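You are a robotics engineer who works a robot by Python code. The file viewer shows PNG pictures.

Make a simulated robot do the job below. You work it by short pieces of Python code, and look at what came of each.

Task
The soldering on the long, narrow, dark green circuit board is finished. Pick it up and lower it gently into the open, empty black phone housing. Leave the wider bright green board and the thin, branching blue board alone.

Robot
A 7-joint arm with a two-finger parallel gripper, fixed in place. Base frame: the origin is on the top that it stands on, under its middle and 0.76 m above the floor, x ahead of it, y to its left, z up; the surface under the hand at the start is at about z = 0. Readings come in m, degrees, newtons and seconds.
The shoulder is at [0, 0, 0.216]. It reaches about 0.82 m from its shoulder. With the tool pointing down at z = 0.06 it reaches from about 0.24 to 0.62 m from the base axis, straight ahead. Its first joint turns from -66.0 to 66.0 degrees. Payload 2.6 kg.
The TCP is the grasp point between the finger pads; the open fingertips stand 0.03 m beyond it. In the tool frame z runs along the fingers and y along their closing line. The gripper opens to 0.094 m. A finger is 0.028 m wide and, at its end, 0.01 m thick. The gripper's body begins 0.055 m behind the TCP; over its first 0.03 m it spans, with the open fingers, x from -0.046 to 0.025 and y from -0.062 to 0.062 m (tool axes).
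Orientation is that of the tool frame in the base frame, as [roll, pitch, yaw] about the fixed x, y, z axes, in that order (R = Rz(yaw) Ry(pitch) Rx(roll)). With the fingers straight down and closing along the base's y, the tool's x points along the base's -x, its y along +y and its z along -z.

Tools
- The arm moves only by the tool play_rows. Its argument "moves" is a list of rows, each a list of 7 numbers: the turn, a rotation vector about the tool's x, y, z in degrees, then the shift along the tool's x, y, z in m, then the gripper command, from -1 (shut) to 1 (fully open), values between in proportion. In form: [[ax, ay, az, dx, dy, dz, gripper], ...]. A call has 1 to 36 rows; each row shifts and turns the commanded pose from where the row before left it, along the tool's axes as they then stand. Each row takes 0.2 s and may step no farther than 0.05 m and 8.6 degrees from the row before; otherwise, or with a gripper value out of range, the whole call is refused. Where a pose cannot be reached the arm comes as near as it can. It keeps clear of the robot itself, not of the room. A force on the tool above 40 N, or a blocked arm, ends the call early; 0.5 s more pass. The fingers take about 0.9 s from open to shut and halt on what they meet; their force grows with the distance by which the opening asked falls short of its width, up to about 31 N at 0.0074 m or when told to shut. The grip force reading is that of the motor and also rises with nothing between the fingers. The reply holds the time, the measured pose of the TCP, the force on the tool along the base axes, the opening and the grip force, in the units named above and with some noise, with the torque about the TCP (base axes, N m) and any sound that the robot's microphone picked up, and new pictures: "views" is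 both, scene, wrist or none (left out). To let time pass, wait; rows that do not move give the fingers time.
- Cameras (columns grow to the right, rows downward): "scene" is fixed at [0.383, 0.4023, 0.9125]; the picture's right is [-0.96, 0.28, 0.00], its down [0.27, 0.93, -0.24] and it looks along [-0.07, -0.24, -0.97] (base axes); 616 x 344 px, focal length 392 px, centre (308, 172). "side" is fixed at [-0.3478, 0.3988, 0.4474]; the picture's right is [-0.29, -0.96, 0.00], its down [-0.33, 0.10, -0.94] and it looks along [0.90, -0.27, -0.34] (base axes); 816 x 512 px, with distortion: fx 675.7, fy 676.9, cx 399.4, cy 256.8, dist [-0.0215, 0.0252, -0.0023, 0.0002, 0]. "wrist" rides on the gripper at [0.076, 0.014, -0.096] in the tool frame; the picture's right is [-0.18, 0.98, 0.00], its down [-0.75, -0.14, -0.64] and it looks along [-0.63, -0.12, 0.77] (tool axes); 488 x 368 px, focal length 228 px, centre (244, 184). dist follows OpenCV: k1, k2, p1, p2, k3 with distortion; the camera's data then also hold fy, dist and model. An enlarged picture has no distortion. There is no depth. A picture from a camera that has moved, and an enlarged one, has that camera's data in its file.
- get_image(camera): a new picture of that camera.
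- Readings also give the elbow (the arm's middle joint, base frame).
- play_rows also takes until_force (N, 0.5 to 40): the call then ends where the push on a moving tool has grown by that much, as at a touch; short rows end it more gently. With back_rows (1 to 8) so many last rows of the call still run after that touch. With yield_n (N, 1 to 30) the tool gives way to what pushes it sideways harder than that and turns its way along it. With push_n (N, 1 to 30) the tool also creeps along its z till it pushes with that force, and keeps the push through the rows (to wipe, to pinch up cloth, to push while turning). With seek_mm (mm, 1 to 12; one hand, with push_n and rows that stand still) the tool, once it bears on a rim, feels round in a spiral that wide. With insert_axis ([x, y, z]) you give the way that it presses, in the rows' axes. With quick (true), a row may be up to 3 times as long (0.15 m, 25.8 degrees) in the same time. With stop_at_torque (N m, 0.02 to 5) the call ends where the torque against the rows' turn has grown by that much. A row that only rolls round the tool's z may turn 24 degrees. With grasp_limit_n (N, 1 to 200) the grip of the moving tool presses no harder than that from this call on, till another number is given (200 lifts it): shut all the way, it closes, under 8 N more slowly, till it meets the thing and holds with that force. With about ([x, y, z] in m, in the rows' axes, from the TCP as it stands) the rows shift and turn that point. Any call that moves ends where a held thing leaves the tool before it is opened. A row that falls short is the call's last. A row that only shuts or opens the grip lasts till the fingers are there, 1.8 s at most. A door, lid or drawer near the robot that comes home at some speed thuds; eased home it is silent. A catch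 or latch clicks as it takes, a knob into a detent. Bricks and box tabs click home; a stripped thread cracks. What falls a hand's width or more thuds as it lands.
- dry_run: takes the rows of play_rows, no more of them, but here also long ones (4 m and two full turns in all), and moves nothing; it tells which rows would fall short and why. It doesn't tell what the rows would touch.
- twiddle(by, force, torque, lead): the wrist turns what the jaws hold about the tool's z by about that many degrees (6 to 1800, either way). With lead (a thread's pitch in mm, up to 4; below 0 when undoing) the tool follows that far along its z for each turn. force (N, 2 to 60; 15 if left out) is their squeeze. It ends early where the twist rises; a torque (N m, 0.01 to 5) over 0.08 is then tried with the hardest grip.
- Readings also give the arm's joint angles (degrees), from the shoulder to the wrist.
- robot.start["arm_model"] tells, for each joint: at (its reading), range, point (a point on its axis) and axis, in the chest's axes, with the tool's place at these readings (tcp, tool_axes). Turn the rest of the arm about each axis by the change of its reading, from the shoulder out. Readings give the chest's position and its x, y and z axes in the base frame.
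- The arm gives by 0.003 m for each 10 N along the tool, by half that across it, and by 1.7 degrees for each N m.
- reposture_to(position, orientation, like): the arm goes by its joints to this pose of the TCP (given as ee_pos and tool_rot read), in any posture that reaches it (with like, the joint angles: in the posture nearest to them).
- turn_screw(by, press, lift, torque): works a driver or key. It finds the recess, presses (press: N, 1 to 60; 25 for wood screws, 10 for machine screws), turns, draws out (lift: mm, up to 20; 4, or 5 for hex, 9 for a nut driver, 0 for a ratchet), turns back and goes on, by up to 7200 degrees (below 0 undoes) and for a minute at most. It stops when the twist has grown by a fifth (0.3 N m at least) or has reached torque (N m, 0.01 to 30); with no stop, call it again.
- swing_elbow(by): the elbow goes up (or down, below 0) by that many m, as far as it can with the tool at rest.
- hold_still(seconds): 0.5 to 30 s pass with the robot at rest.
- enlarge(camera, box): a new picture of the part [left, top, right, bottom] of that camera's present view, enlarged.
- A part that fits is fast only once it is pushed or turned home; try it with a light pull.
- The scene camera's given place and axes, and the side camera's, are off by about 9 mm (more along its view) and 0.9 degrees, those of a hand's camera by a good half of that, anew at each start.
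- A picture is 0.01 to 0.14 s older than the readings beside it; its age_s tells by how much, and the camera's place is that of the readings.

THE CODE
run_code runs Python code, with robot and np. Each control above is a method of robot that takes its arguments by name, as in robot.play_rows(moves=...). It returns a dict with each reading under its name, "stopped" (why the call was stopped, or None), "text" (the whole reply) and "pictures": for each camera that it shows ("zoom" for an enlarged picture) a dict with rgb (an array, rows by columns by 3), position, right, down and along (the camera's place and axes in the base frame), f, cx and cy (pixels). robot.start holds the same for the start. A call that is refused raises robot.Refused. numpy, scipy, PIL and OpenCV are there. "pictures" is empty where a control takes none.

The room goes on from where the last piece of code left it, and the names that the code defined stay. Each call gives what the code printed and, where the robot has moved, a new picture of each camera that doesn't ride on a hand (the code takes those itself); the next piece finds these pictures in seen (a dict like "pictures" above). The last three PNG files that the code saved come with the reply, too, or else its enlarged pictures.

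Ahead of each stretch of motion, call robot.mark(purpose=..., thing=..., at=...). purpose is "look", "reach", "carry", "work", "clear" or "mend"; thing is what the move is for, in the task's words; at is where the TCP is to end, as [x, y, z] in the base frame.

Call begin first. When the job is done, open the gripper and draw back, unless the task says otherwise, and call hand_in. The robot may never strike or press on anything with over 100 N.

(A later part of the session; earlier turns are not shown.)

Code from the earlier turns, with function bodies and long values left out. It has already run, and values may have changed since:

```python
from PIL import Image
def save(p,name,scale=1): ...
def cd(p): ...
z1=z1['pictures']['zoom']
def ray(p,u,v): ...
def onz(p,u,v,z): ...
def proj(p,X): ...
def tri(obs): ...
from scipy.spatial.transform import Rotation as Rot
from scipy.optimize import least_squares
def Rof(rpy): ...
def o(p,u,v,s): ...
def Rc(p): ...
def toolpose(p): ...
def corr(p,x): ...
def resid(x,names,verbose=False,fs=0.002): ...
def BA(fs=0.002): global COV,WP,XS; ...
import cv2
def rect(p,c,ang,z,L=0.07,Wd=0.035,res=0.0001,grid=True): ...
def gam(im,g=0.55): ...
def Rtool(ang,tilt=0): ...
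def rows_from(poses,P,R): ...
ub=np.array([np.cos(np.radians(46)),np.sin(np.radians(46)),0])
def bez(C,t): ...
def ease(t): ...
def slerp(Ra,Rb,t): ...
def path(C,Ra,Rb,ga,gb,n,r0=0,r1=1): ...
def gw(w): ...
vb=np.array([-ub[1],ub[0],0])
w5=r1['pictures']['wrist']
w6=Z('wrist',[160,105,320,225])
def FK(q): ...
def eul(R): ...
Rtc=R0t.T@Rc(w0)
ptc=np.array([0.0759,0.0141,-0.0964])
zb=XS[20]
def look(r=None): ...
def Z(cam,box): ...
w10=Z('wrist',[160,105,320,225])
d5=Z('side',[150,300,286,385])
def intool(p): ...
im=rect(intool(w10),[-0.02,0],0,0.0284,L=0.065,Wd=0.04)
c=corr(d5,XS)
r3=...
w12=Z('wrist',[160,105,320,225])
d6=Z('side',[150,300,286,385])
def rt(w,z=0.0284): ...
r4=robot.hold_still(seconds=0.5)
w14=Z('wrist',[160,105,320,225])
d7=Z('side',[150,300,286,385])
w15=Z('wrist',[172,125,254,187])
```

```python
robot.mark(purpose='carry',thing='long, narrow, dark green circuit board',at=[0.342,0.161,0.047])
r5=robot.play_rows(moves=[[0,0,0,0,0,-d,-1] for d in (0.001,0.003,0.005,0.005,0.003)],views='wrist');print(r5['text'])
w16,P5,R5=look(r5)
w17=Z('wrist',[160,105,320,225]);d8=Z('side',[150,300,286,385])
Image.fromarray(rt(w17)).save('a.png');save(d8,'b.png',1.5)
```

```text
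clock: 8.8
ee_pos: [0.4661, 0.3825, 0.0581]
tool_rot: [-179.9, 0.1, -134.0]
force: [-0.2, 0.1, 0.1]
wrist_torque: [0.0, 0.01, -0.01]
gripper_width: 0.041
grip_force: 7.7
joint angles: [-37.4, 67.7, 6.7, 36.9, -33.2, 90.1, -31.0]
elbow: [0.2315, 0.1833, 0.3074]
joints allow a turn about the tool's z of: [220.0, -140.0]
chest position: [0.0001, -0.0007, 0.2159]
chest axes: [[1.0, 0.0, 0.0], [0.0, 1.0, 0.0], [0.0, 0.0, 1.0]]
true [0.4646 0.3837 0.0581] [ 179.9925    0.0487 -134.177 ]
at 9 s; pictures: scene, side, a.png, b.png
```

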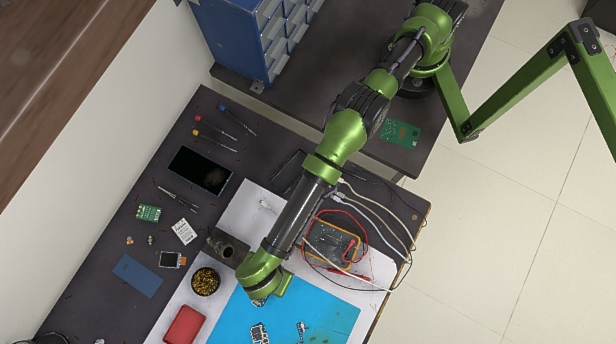

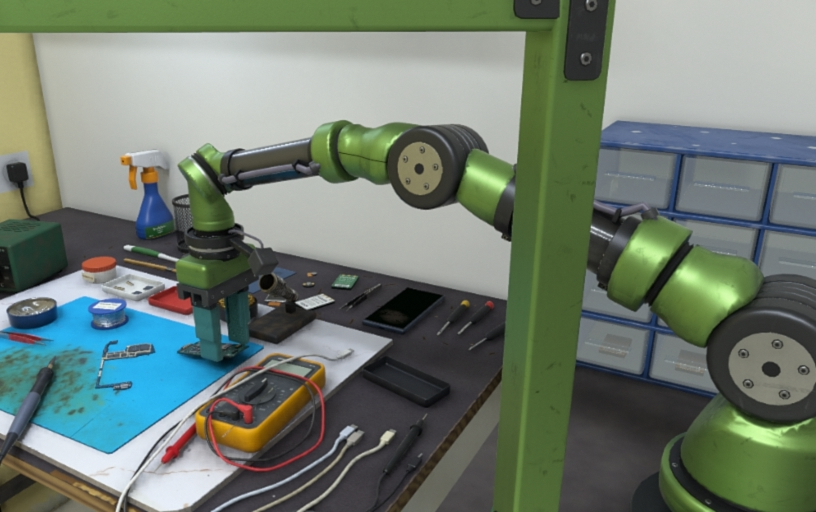

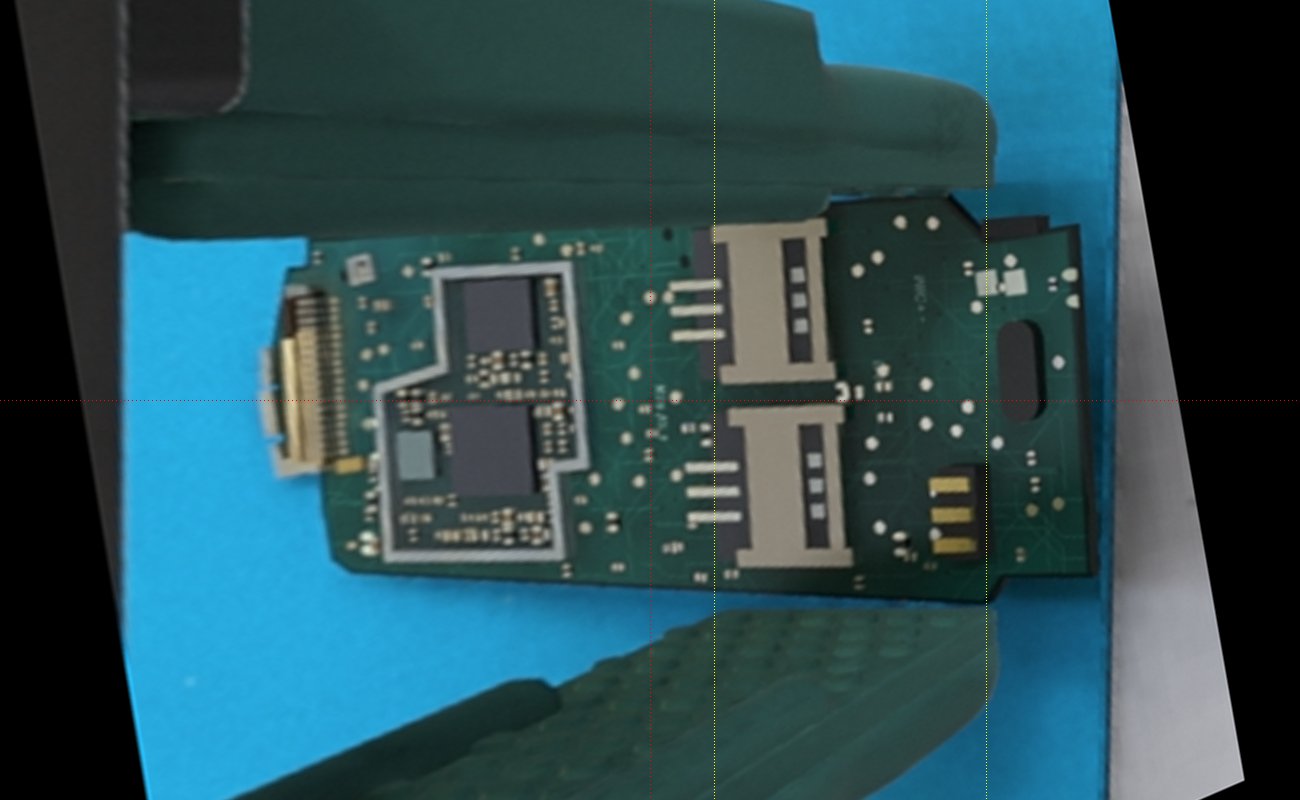

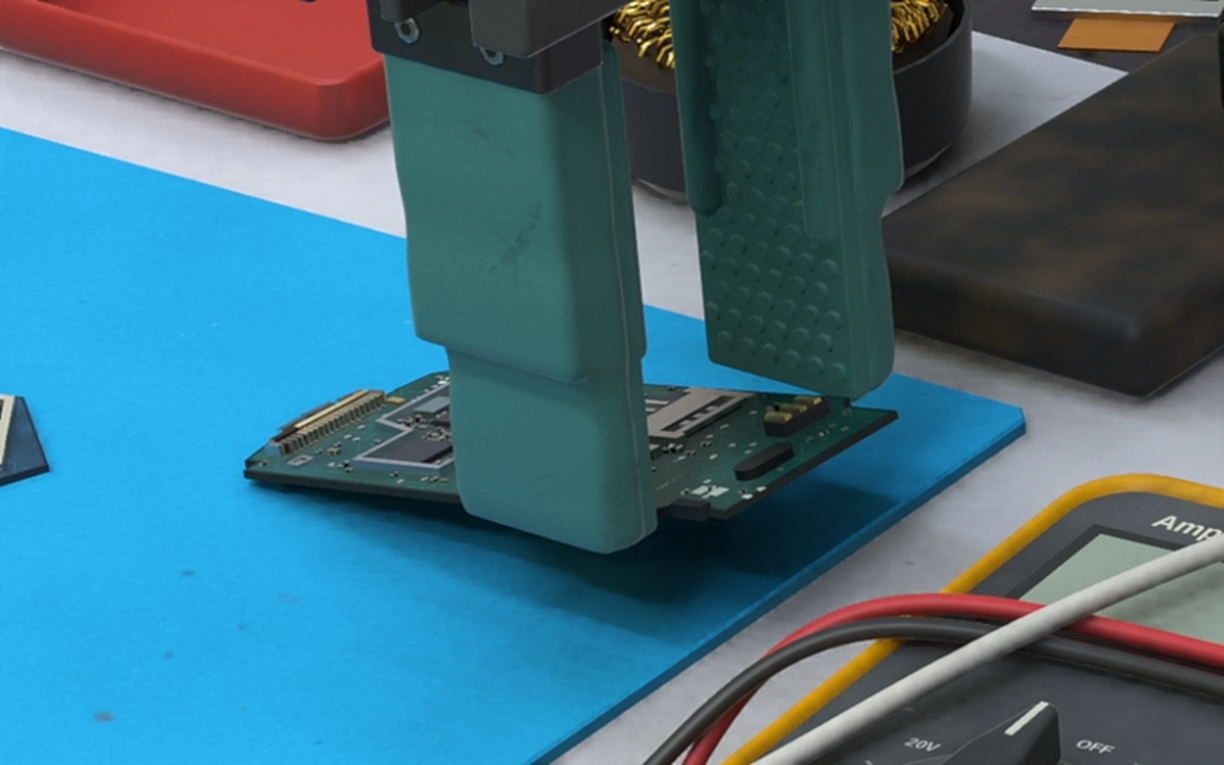

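```python
from scipy import ndimage as ndi
def unrect(px,py,z=0.0284): return np.array([-0.085+px*1e-4,0.04-py*1e-4,z])
def refine(p,uv,r=4):
    g=np.asarray(p['rgb']).astype(float)[...,0];uv=np.array(uv,float)
    for _ in range(6):
        yy,xx=np.mgrid[int(uv[1])-8:int(uv[1])+9,int(uv[0])-8:int(uv[0])+9]
        m=np.clip(r+.5-np.hypot(xx+.5-uv[0],yy+.5-uv[1]),0,1);v=g[yy,xx];w=np.clip(v-(np.percentile(v,30)*.65+.35*(v*m).max()),0,None)*m
        uv=np.array([(w*(xx+.5)).sum(),(w*(yy+.5)).sum()])/w.sum()
    return uv
a=[(893,220),(931,222),(842,268),(866,255),(1066,362),(917,384),(915,423),(950,430),(963,406),(996,441),(851,443),(848,480),(857,529),(556,314),(564,372),(542,406),(551,441),(566,488),(509,486),(494,538),(615,398),(270,260),(208,352),(232,347),(202,386)]
b=[(900,222),(933,223),(857,270),(878,257),(1058,362),(926,384),(926,424),(957,430),(967,407),(997,442),(871,443),(869,478),(879,527),(626,318),(634,373),(618,403),(626,438),(639,481),(594,479),(585,527),(676,398),(407,271),(367,354),(384,350),(363,385)]
ca,cb=corr(intool(w14),XS),corr(intool(w17),XS)
ua=np.array([refine(w14,proj(ca,unrect(*q)),3.5) for q in a]);ubb=np.array([refine(w17,proj(cb,unrect(*q)),3.5) for q in b])
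DOT=np.array([onz(ca,*u,0.0284) for u in ua])
def pnp(c,X,u,x0=None):
    s=least_squares(lambda x:np.concatenate([proj(c,Rot.from_rotvec(x[:3]).apply(p)+x[3:])-q for p,q in zip(X,u)]),np.zeros(6) if x0 is None else x0,loss='soft_l1',f_scale=.3,x_scale=1e-3)
    print('rms',np.sqrt((s.fun**2).mean()));return s.x
x=pnp(cb,DOT,ubb);print(np.degrees(x[:3]),x[3:]);M=Rot.from_rotvec(x[:3])
for n,q in {'sh+':(948,194),'sh-':(978,603),'far':(60,400),'far+':(135,222),'far-':(170,595)}.items():
    for dz in (0,0.0016):
        X=unrect(*q)+[0,0,dz];print(n,X*1e3,(M.apply(X)+x[3:]-X)*1e3)
# outline centroid
out=np.array([(178,168),(280,178),(322,131),(1141,152),(1143,181),(1172,184),(1210,290),(1210,350),(1195,420),(1140,420),(1128,512),(1108,527),(296,543),(277,515),(176,512)],'f4')
for O in (out,cv2.convexHull(out)):
    m=cv2.moments(O);print(m['m10']/m['m00']/10-70,35-m['m01']/m['m00']/10,m['m00']/100)
for uv in [(415,75),(500,55),(560,40)]:
    X=onz(corr(w5,XS),uv[0]/2,uv[1]/2,0.04);print((X-[0.488,0.403,0])@ub,(X-[0.488,0.403,0])@vb)
```

```text
rms 0.2142692087829064
[-0.7089 11.2545  1.5545] [-0.0048 -0.0007  0.0026]
sh+ [ 9.8 20.6 28.4] [-0.0815 -0.073  -0.0931]
sh+ [ 9.8 20.6 30. ] [ 0.2305 -0.049  -0.124 ]
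sh- [ 12.8 -20.3  28.4] [ 1.0117  0.0224 -0.2849]
sh- [ 12.8 -20.3  30. ] [ 1.3236  0.0463 -0.3158]
far [-79.    0.   28.4] [ 2.2388 -2.3497 17.4485]
far [-79.   0.  30.] [ 2.5507 -2.3258 17.4176]
far+ [-71.5  17.8  28.4] [ 1.5905 -2.1645 15.8122]
far+ [-71.5  17.8  30. ] [ 1.9024 -2.1406 15.7813]
far- [-68.  -19.5  28.4] [ 2.5724 -2.0579 15.4881]
far- [-68.  -19.5  30. ] [ 2.8844 -2.034  15.4572]
-2.287250398356221 1.2579977271343097 3858.565
-2.3570341979455804 1.2554436797001358 3927.965
-0.09751056044269987 0.00030994271225365667
-0.09786298841294543 0.02063381516827453
-0.09826327587981758 0.0343812877935565
at 9 s; pictures: none, as the robot has not moved
```

```python
B0=np.array([0.488,0.403,0])
for n,uv in {'mm corner':(735,30),'mm edge':(850,85),'red':(860,110),'red2':(885,162),'red3':(930,187)}.items():
    for z in (0.01,0.04):
        X=onz(corr(z1,XS),uv[0]/2,uv[1]/2,z);print(n,z,round((X-B0)@ub,4),round((X-B0)@vb,4))
Ra=Rtool(46);Pa=np.array(r5['ee_pos']);print((Pa-B0)@ub,(Pa-B0)@vb)
Pb=Pa-0.029*ub;Pb[2]=0.0413
pp=path([Pa,Pa+[0,0,-0.012]-0.004*ub,Pb+[0,0,0.004]+0.003*ub,Pb],Ra,Ra,-1,-1,7)
rows=rows_from(pp,Pa,Ra);print(np.array(rows))
print(robot.dry_run(moves=rows+[[0,0,0,-0.039,0,-0.003,0.1],[0,0,0,0,0,0.005,0.1]])['text'])
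```

```text
mm corner 0.01 -0.0978 -0.0022
mm corner 0.04 -0.097 0.0002
mm edge 0.01 -0.0993 0.035
mm edge 0.04 -0.0985 0.0362
red 0.01 -0.0943 0.0409
red 0.04 -0.0936 0.0419
red2 0.01 -0.0846 0.0542
red2 0.04 -0.0842 0.0547
red3 0.01 -0.0843 0.069
red3 0.04 -0.084 0.069
-0.029959484219994382 0.0015130450330069847
[[ 0.      0.      0.      0.0008 -0.      0.0018 -1.    ]
 [ 0.      0.      0.      0.0031  0.      0.0038 -1.    ]
 [ 0.      0.      0.      0.0057  0.      0.0036 -1.    ]
 [ 0.      0.      0.      0.0069  0.      0.0027 -1.    ]
 [ 0.      0.      0.      0.0065 -0.      0.002  -1.    ]
 [ 0.      0.      0.      0.0046  0.      0.0018 -1.    ]
 [ 0.      0.      0.      0.0015 -0.      0.0012 -1.    ]]
every row is in reach
at 9 s; pictures: scene, side
```

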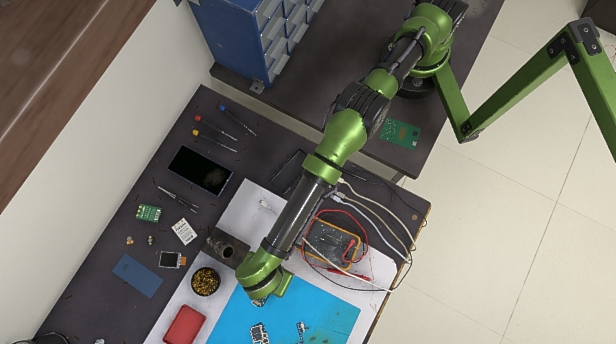

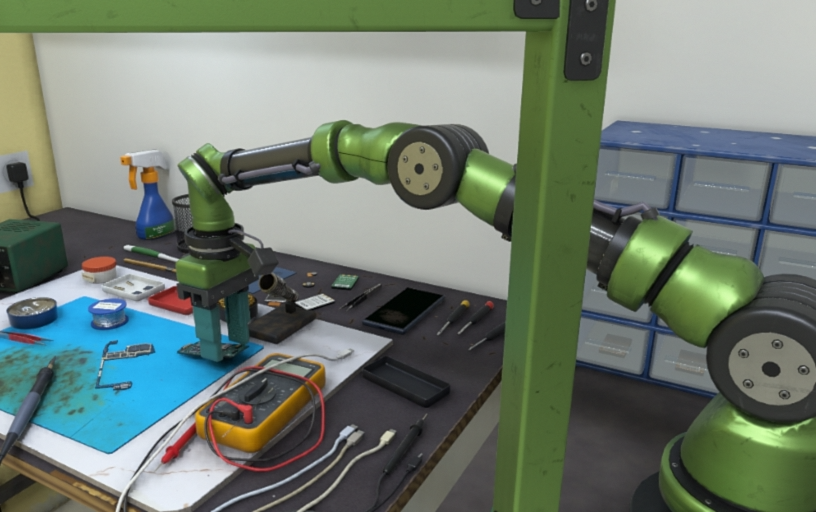

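```python
robot.mark(purpose='mend',thing='long, narrow, dark green circuit board',at=[float(v) for v in Pb])
r6=robot.play_rows(moves=rows,views='wrist');print(r6['text'])
w18,P6,R6=look(r6)
w19=Z('wrist',[160,105,320,225]);d9=Z('side',[160,300,296,385])
Image.fromarray(rt(w19)).save('a.png');save(d9,'b.png',1.5)
Pa=np.array(r6['ee_pos']);print((Pa-B0)@ub,(Pa-B0)@vb)
```

```text
clock: 10.4
ee_pos: [0.4477, 0.362, 0.0421]
tool_rot: [-179.9, 0.1, -134.2]
force: [0.1, 1.3, 0.2]
wrist_torque: [0.03, -0.04, -0.01]
gripper_width: 0.0358
grip_force: 0.1
joint angles: [-35.3, 60.3, 8.2, 54.9, -29.6, 77.0, -24.9]
elbow: [0.2285, 0.1671, 0.3468]
joints allow a turn about the tool's z of: [230.0, -160.0]
chest position: [0.0001, -0.0007, 0.2159]
chest axes: [[1.0, 0.0, 0.0], [0.0, 1.0, 0.0], [0.0, 0.0, 1.0]]
stopped in row 7: the held thing left the tool; the commanded pose is now the measured one
true [0.4468 0.3613 0.041 ] [-179.8721    0.1198 -134.1258]
-0.057487664143382314 0.0005084007648287261
at 10 s; pictures: scene, side, a.png, b.png
```

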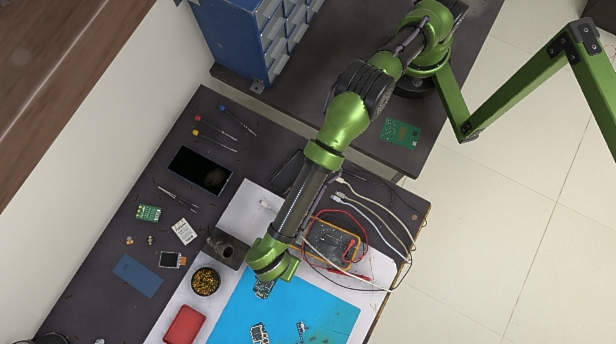

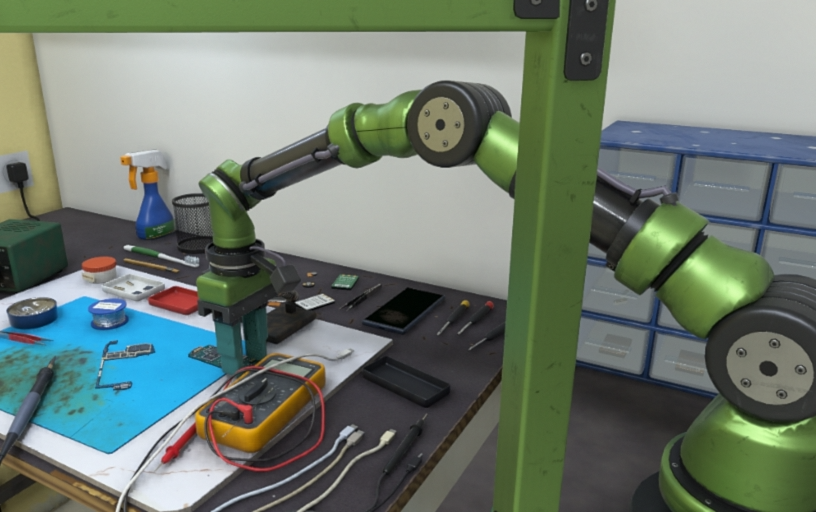

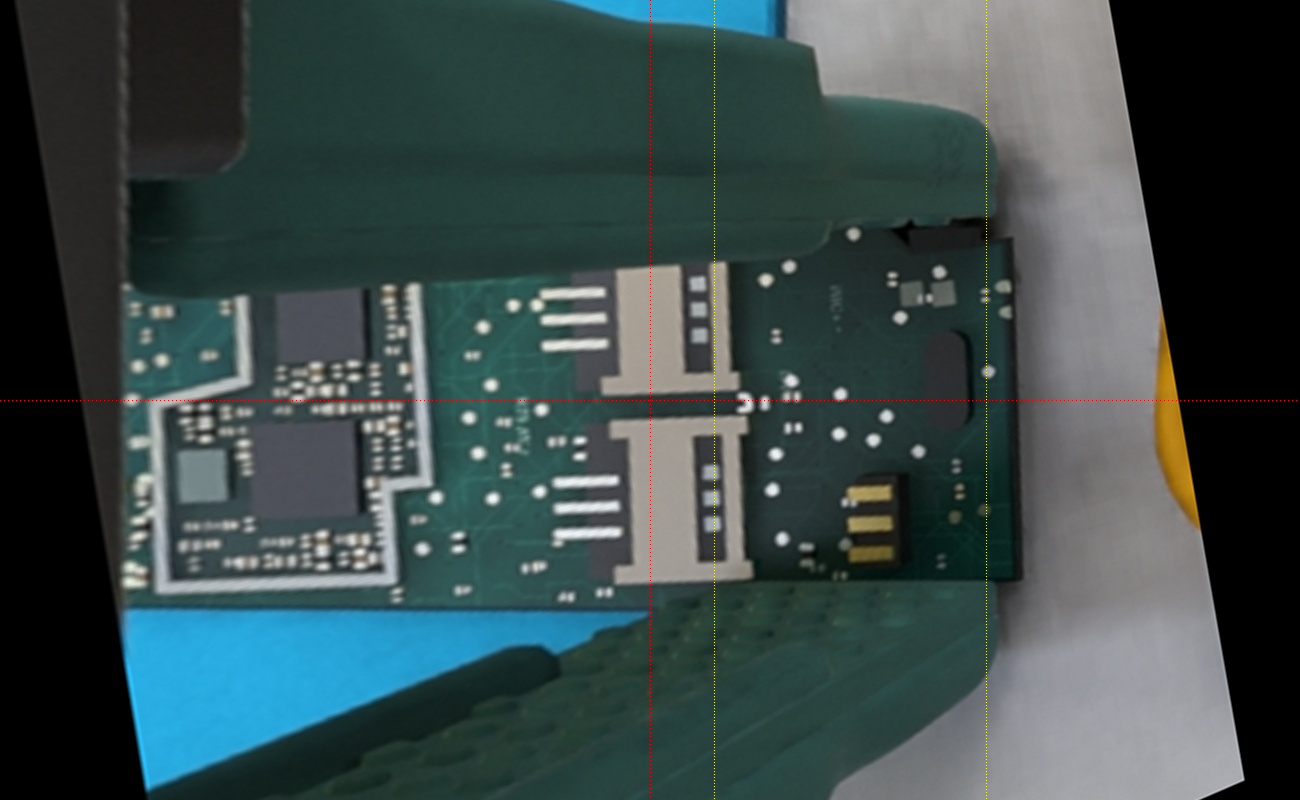

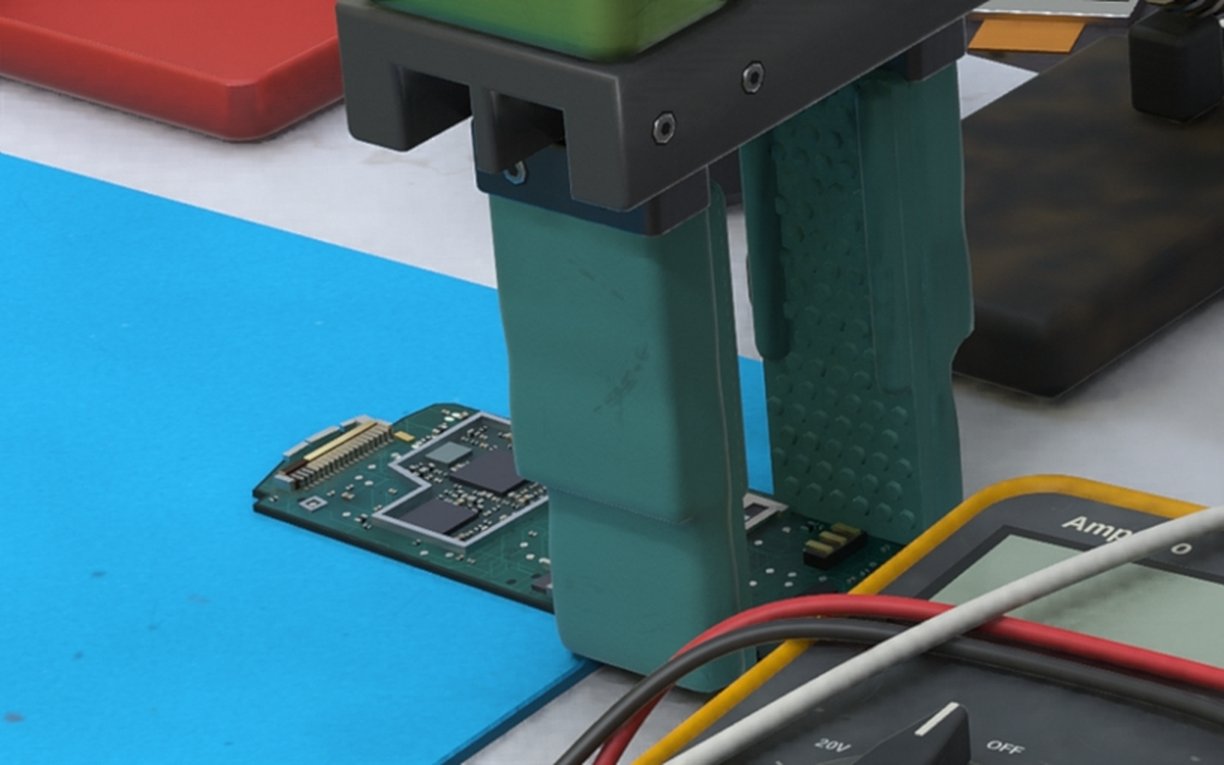

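```python
g1=gw(0.052)
robot.mark(purpose='mend',thing='long, narrow, dark green circuit board',at=[0.4795,0.393,0.043])
r7=robot.play_rows(moves=[[0,0,0,0,0,0,g1]],views='wrist');print(r7['text'])
w20=Z('wrist',[160,105,320,225])
Image.fromarray(rt(w20,0.0295)).save('a.png')
```

```text
clock: 11.2
ee_pos: [0.4476, 0.3619, 0.042]
tool_rot: [-179.9, 0.1, -134.2]
force: [0.9, 0.4, -0.8]
mean force: [0.01, -0.32, 0.2]
wrist_torque: [-0.02, 0.01, 0.0]
gripper_width: 0.0517
grip_force: 0.1
joint angles: [-35.3, 60.3, 8.2, 54.8, -29.6, 77.0, -24.9]
elbow: [0.2285, 0.1671, 0.3468]
joints allow a turn about the tool's z of: [230.0, -160.0]
chest position: [0.0001, -0.0007, 0.2159]
chest axes: [[1.0, 0.0, 0.0], [0.0, 1.0, 0.0], [0.0, 0.0, 1.0]]
at 11 s; pictures: scene, side, a.png
```

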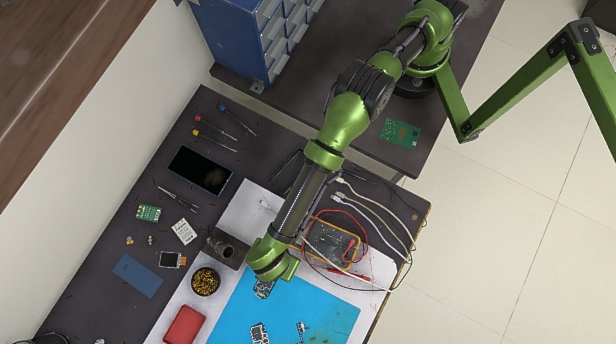

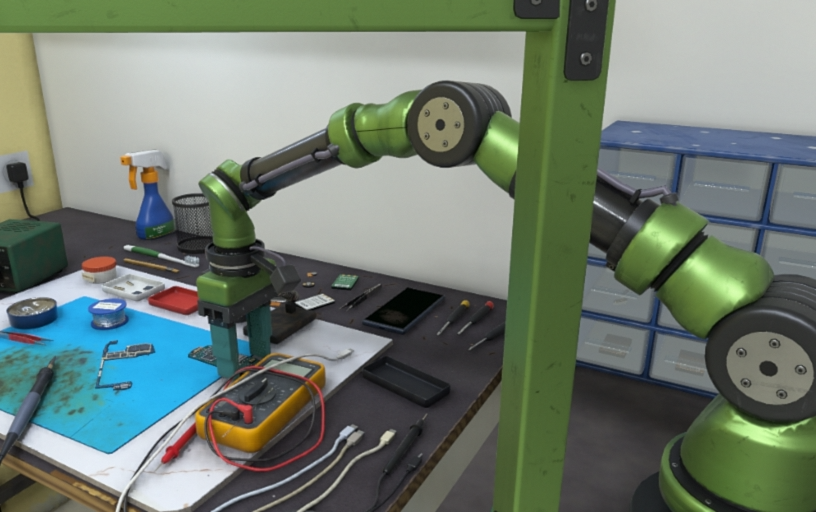

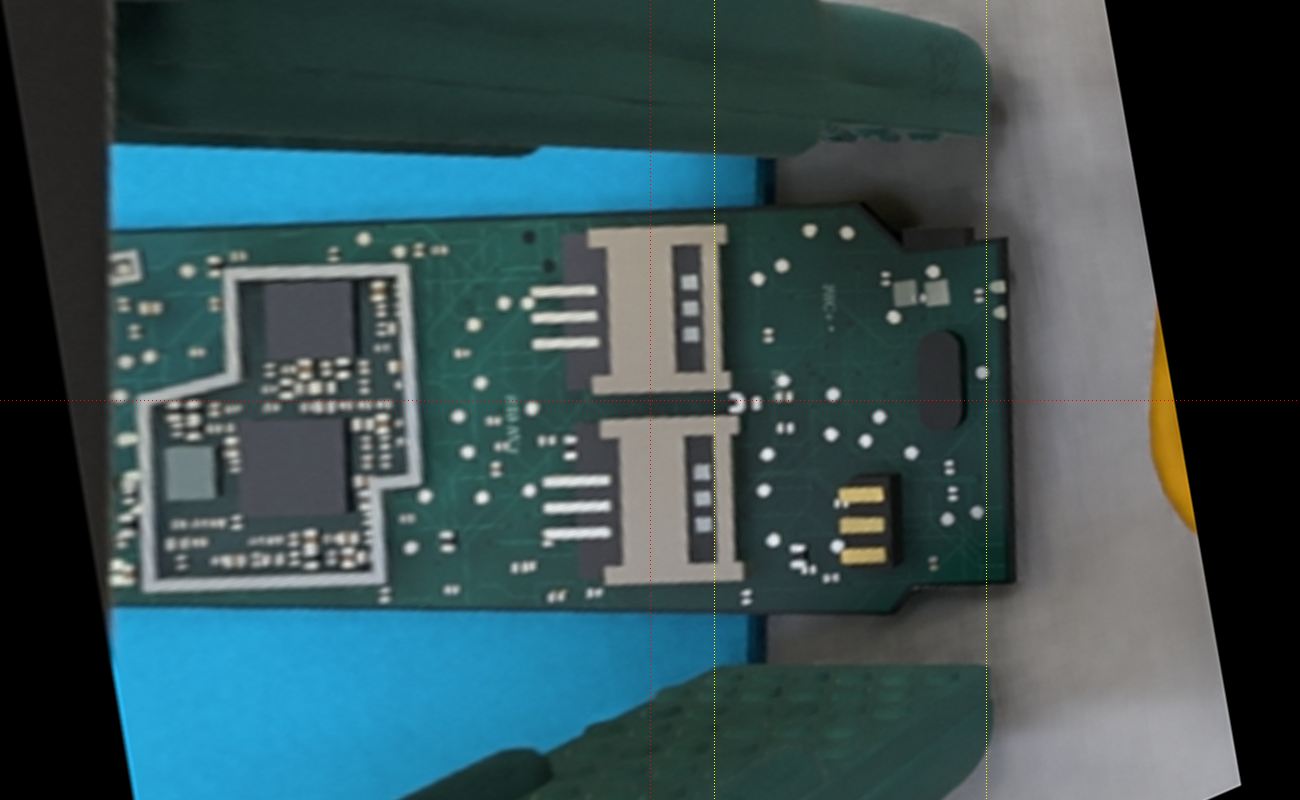

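```python
dw=[(375,157),(337,159),(427,204),(402,191),(202,301),(353,322),(355,362),(320,369),(306,345),(275,381),(419,381),(423,417),(414,468),(714,248),(707,307),(730,340),(721,376),(707,423),(764,421),(779,472),(656,332),(1001,191),(1064,283),(1040,277),(1071,316),(823,161),(660,416),(209,441),(239,448),(683,227)]
c6=corr(w6,XS);BD=[]
for px,py in dw:
    X=B0+(px*1e-4-0.07)*ub+(0.035-py*1e-4)*vb+[0,0,zb]
    X=onz(c6,*refine(w6,proj(c6,X),3.2),zb)-B0
    BD.append([-(X@ub+0.0023),X@vb-0.00126,0])
BD=np.array(BD)
OUT=np.array([[-(px*1e-4-0.07+0.0023),0.035-py*1e-4-0.00126,0] for px,py in out])
def T(x,X): return Rot.from_rotvec(x[:3]).apply(X)+x[3:]
def bpose(w,x0,rad=3.5):
    c=corr(intool(w),XS);x=np.array(x0,float)
    for it in range(3):
        X=[];U=[]
        for p in BD:
            u0=proj(c,T(x,p))
            if not(10<u0[0]<478 and 10<u0[1]<358): continue
            try:
                with np.errstate(all='ignore'): u=refine(w,u0,rad)
            except Exception: continue
            if np.isfinite(u).all() and np.linalg.norm(u-u0)<(6,1.5,1)[it] and w['rgb'][int(u[1]),int(u[0]),0]>90: X.append(p);U.append(u)
        x=pnp(c,X,U,x)
    print(len(X),'rot',np.degrees(x[:3]),'pos mm',x[3:]*1e3);return x
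xa=bpose(w10,[0,0,0,-0.025,-0.0007,0.0284])
xb=bpose(w14,[0,0,0.014,-0.0254,-0.0002,0.0284])
xc=bpose(w20,[0,0,0.01,-0.0337,-0.0012,0.0295])
```

```text
rms 0.08720587101691381
rms 0.08720586125987459
rms 0.08720586125987459
30 rot [-0.2741 -0.0967 -0.1136] pos mm [-25.8463  -0.8345  29.1452]
rms 0.08896254854479753
rms 0.08896254252910168
rms 0.08896254252910168
27 rot [-0.221  -0.0997  0.6054] pos mm [-26.1847  -0.3909  29.1505]
rms 0.07398639299837122
rms 0.07398639297957978
rms 0.07398639297957978
30 rot [-0.1807  0.0561  0.5355] pos mm [-34.6506  -1.4138  30.3091]
at 11 s; pictures: none, as the robot has not moved
```

```python
I3=np.eye(3);O3=np.zeros(3)
Rn=Rot.from_rotvec([0,0,np.radians(0.54)]).as_matrix()@Rot.from_rotvec([0,np.radians(-2.5),0]).as_matrix()
Pn=np.array([-0.0331,-0.0014,0.0305])-Rn@[0.014,0,0.03]
pp=path([O3,[-0.005,0,-0.005],Pn+[0.003,0,-0.005],Pn],I3,Rn,g1,g1,6)
rows=rows_from(pp,O3,I3)
t=robot.dry_run(moves=rows+[[0,0,0,0,0,0.003,g1],[0,0,0,0.002,0,-0.02,g1]])['text'];print(t)
if t.startswith('every'):
    r8=robot.play_rows(moves=rows,views='wrist');print(r8['text'])
    w21=Z('wrist',[160,60,340,195]);d10=Z('side',[160,300,296,385])
    def moved(x,Rn,Pn): return np.r_[Rot.from_matrix(Rn.T@Rot.from_rotvec(x[:3]).as_matrix()).as_rotvec(),Rn.T@(x[3:]-Pn)]
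    xg=moved(xc,Rn,Pn);print(xg)
    save(w21,'a.png',2.5);save(d10,'b.png',1.5)
    xd=bpose(w21,xg)
```

```text
every row is in reach
clock: 12.8
ee_pos: [0.4793, 0.3935, 0.0421]
tool_rot: [-179.9, 2.4, -134.7]
force: [0.0, 0.4, -0.1]
wrist_torque: [-0.01, 0.01, 0.03]
gripper_width: 0.0517
grip_force: 0.1
joint angles: [-37.6, 72.5, 6.6, 30.5, -32.7, 89.1, -30.5]
elbow: [0.2371, 0.1872, 0.284]
joints allow a turn about the tool's z of: [210.0, -140.0]
chest position: [0.0001, -0.0007, 0.2159]
chest axes: [[1.0, 0.0, 0.0], [0.0, 1.0, 0.0], [0.0, 0.0, 1.0]]
[-0.0031  0.0446 -0.      0.0124  0.      0.0299]
rms 0.07937349548734178
rms 0.0794063096140942
rms 0.0794063117026632
28 rot [-0.4374  2.4437  0.0282] pos mm [11.6715  0.444  29.5804]
at 13 s; pictures: scene, side, a.png, b.png
```

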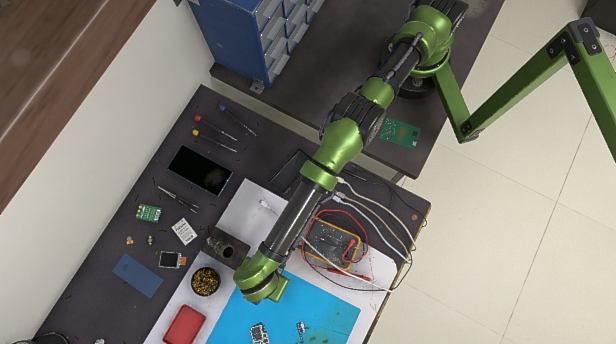

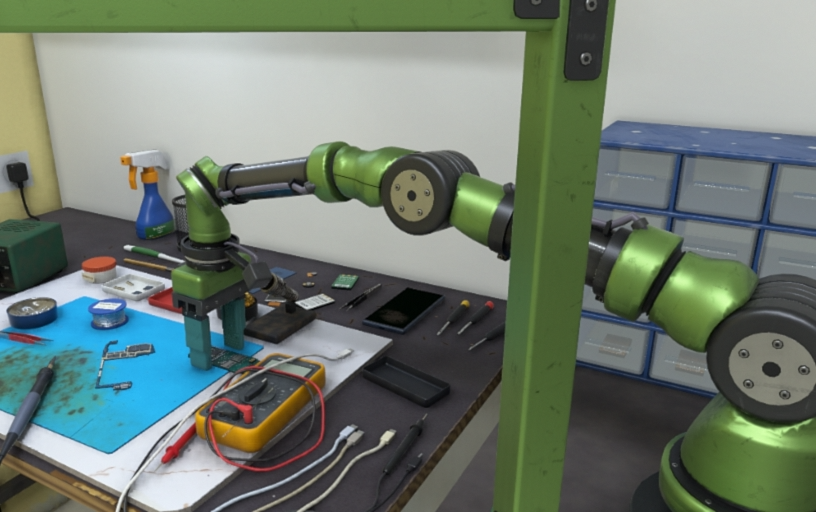

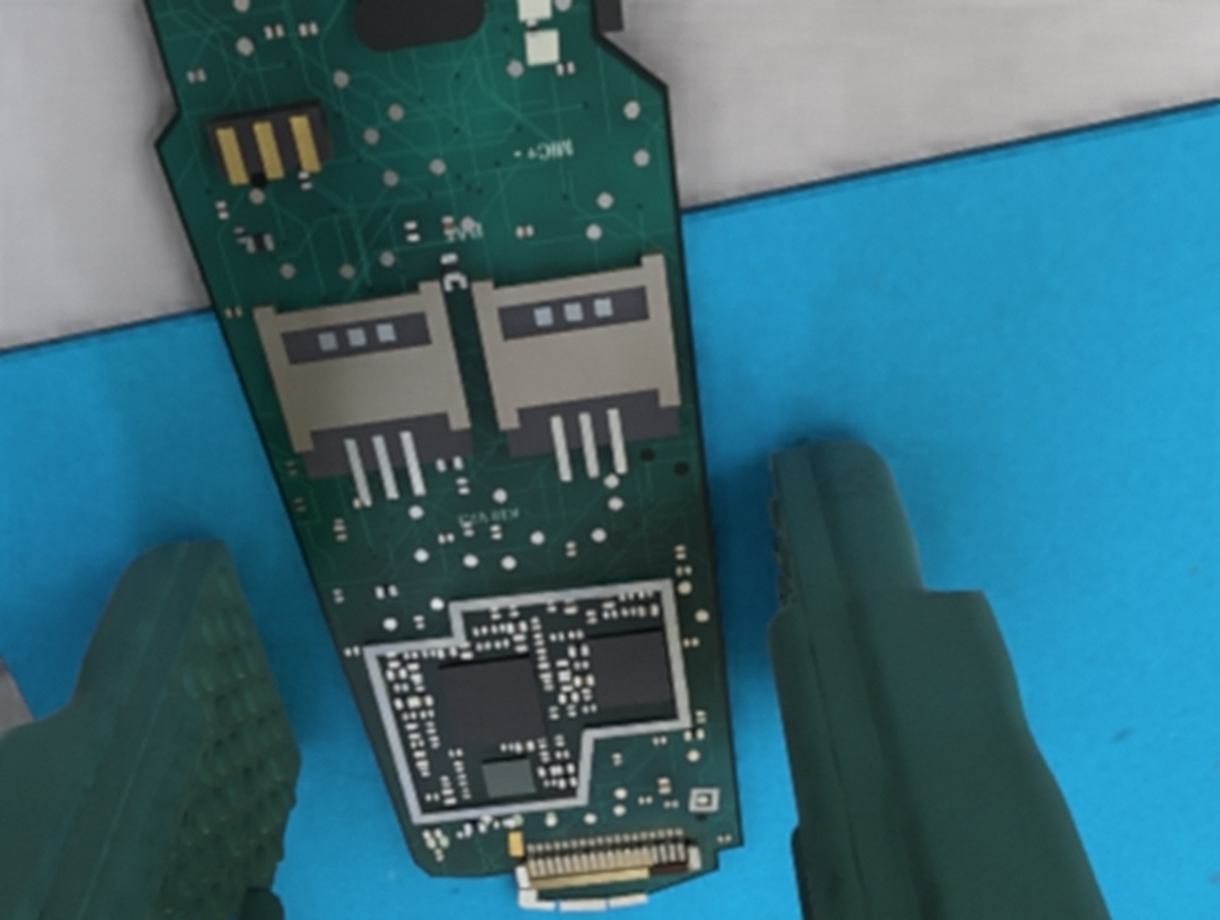

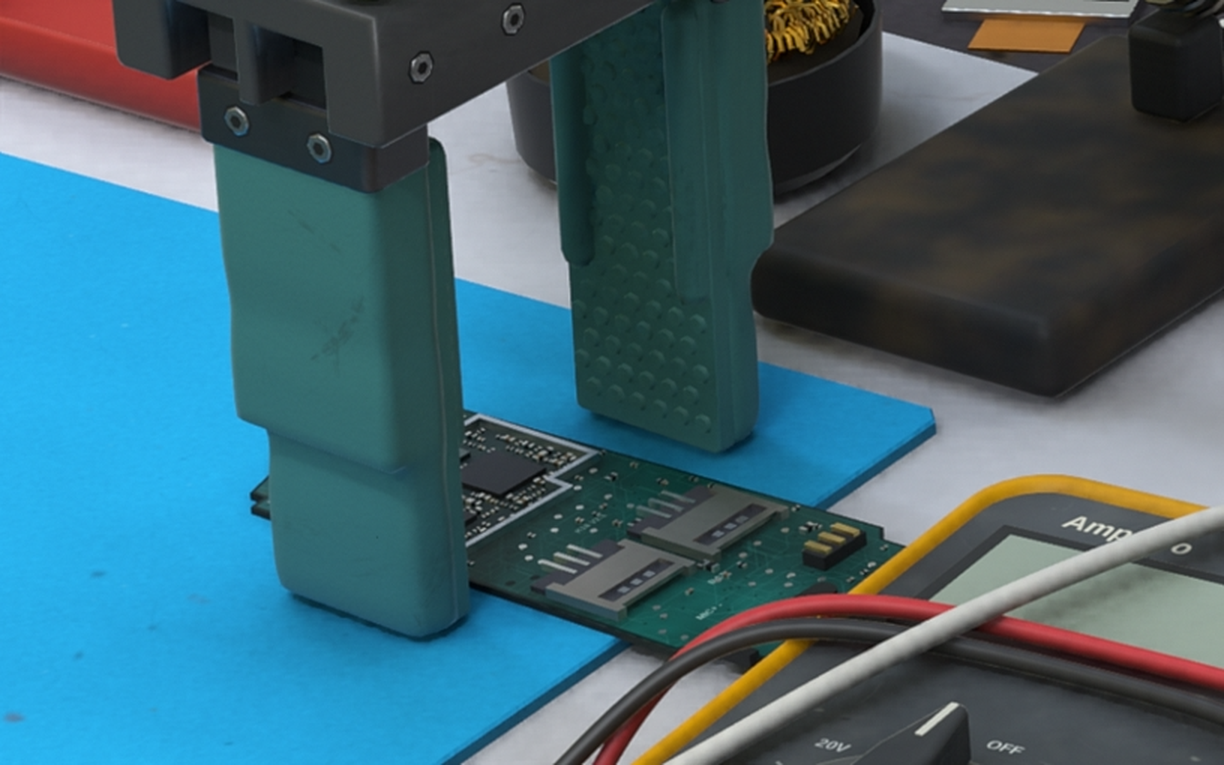

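```python
r9=robot.play_rows(moves=[[-0.2,0,0,-0.0006,0.0003,0.0008,g1],[0,0,0,0,0,0.0007,g1],[0,0,0,0,0,0.0004,g1],[0,0,0,0,0,0,g1],[0,0,0,0,0,0,g1]]);print(r9['text'])
w22=Z('wrist',[160,60,340,195])
xe=bpose(w22,xd+[0,0,0,0.0006,-0.0004,-0.001])
```

```text
clock: 13.9
ee_pos: [0.4805, 0.3962, 0.0411]
tool_rot: [-179.9, 2.5, -134.5]
force: [1.0, 0.4, 2.4]
mean force: [0.23, -0.87, 1.8]
wrist_torque: [0.01, 0.05, 0.02]
gripper_width: 0.0517
grip_force: 0.0
joint angles: [-37.7, 72.9, 6.6, 29.8, -32.7, 89.4, -30.7]
elbow: [0.238, 0.1889, 0.282]
joints allow a turn about the tool's z of: [210.0, -140.0]
chest position: [0.0001, -0.0007, 0.2159]
chest axes: [[1.0, 0.0, 0.0], [0.0, 1.0, 0.0], [0.0, 0.0, 1.0]]
rms 0.08898536097296517
rms 0.08899246708063112
rms 0.08899246725789037
28 rot [-0.4402  2.5005  0.0631] pos mm [12.5933 -0.4749 29.1211]
at 14 s; pictures: scene, side, 079_zoom.png
```

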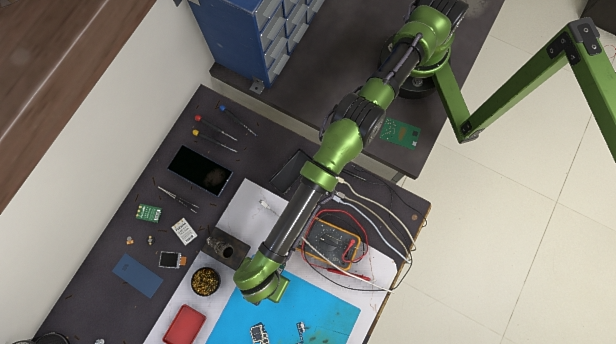

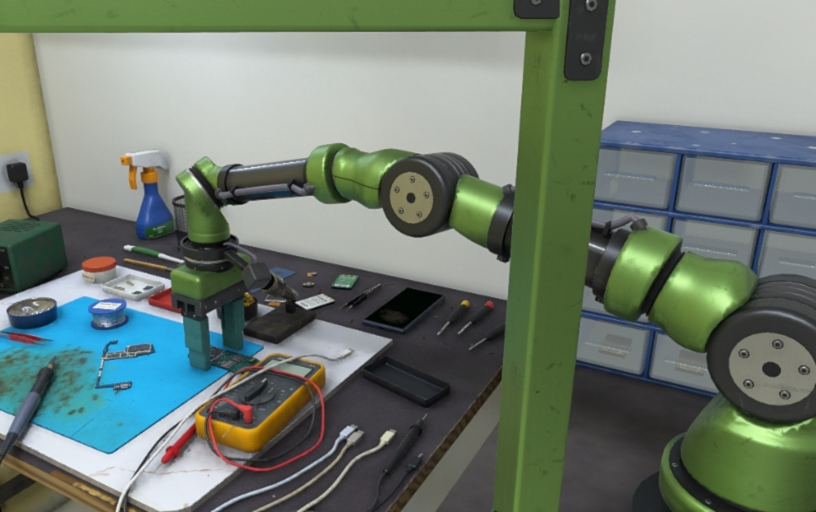

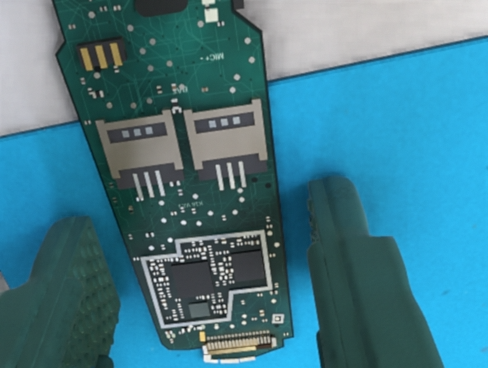

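```python
r10=robot.play_rows(moves=[[0,0,0,0,0,0,-1],[0,0,0,0,0,0,-1]],grasp_limit_n=20);print(r10['text'])
w23=Z('wrist',[160,60,340,195])
xf=bpose(w23,xe+[0,0,0,0,0.0004,0]);save(w23,'a.png',2.5)
```

```text
clock: 15.3
ee_pos: [0.4803, 0.3964, 0.041]
tool_rot: [-180.0, 2.4, -134.6]
force: [1.0, -0.4, 2.9]
mean force: [0.12, 0.1, 2.77]
wrist_torque: [-0.03, 0.01, 0.0]
gripper_width: 0.0391
grip_force: 17.3
joint angles: [-37.7, 72.9, 6.6, 29.7, -32.7, 89.5, -30.7]
elbow: [0.238, 0.1889, 0.282]
joints allow a turn about the tool's z of: [210.0, -140.0]
chest position: [0.0001, -0.0007, 0.2159]
chest axes: [[1.0, 0.0, 0.0], [0.0, 1.0, 0.0], [0.0, 0.0, 1.0]]
rms 0.09684783260878004
rms 0.09684786396813409
rms 0.0968478639681438
28 rot [-0.2788  2.4541  0.1225] pos mm [12.6475 -0.0471 29.0896]
at 15 s; pictures: scene, side, a.png
```

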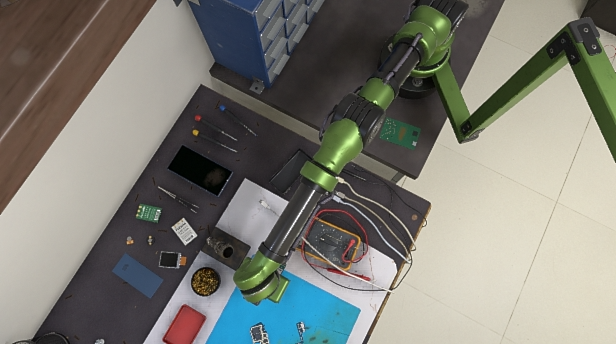

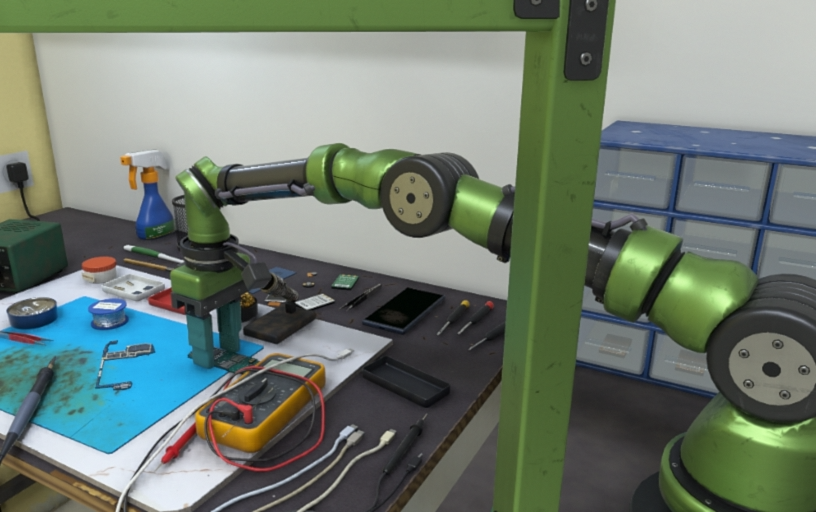

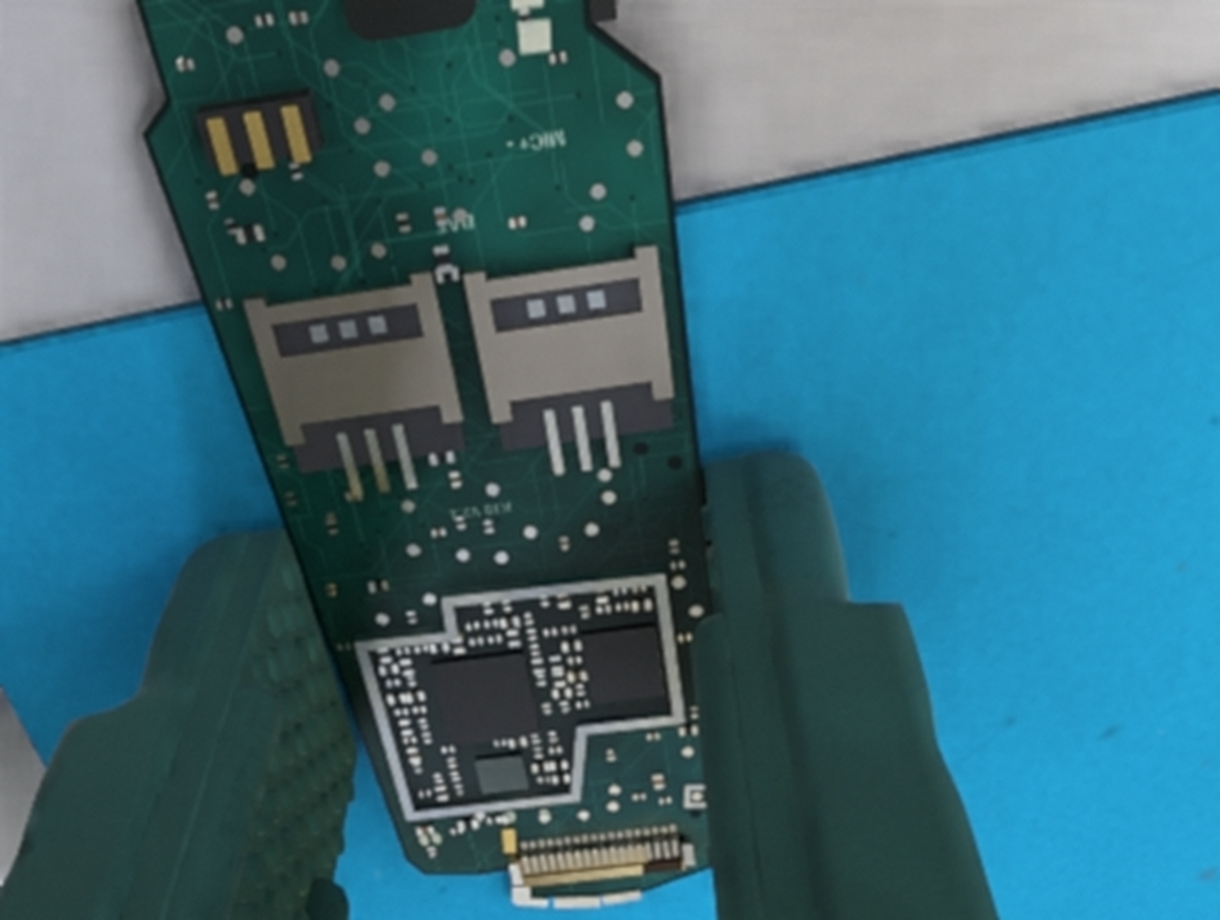

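```python
robot.mark(purpose='carry',thing='long, narrow, dark green circuit board',at=[0.367,0.176,0.047])
r11=robot.play_rows(moves=[[0,0,0,x,0,-d,-1] for x,d in ((0,0.0015),(0,0.003),(0.0005,0.004),(0.001,0.004),(0.001,0.0025))]);print(r11['text'])
w24=Z('wrist',[160,45,350,190]);d11=Z('side',[160,300,296,385])
save(w24,'a.png',2.5);save(d11,'b.png',1.5)
xh=bpose(w24,xf)
```

```text
clock: 16.8
ee_pos: [0.4778, 0.3927, 0.0548]
tool_rot: [-179.9, 2.5, -134.7]
force: [-0.3, -0.2, 0.2]
wrist_torque: [-0.02, -0.01, 0.0]
gripper_width: 0.0392
grip_force: 0.2
joint angles: [-37.5, 70.7, 6.6, 31.4, -32.7, 90.1, -31.0]
elbow: [0.2363, 0.1859, 0.2946]
joints allow a turn about the tool's z of: [210.0, -140.0]
chest position: [0.0001, -0.0007, 0.2159]
chest axes: [[1.0, 0.0, 0.0], [0.0, 1.0, 0.0], [0.0, 0.0, 1.0]]
rms 0.09474771247709796
rms 0.09474778730275668
rms 0.09474778730742153
30 rot [-0.2866  2.4938  0.1021] pos mm [12.6551 -0.022  29.1205]
at 17 s; pictures: scene, side, a.png, b.png
```

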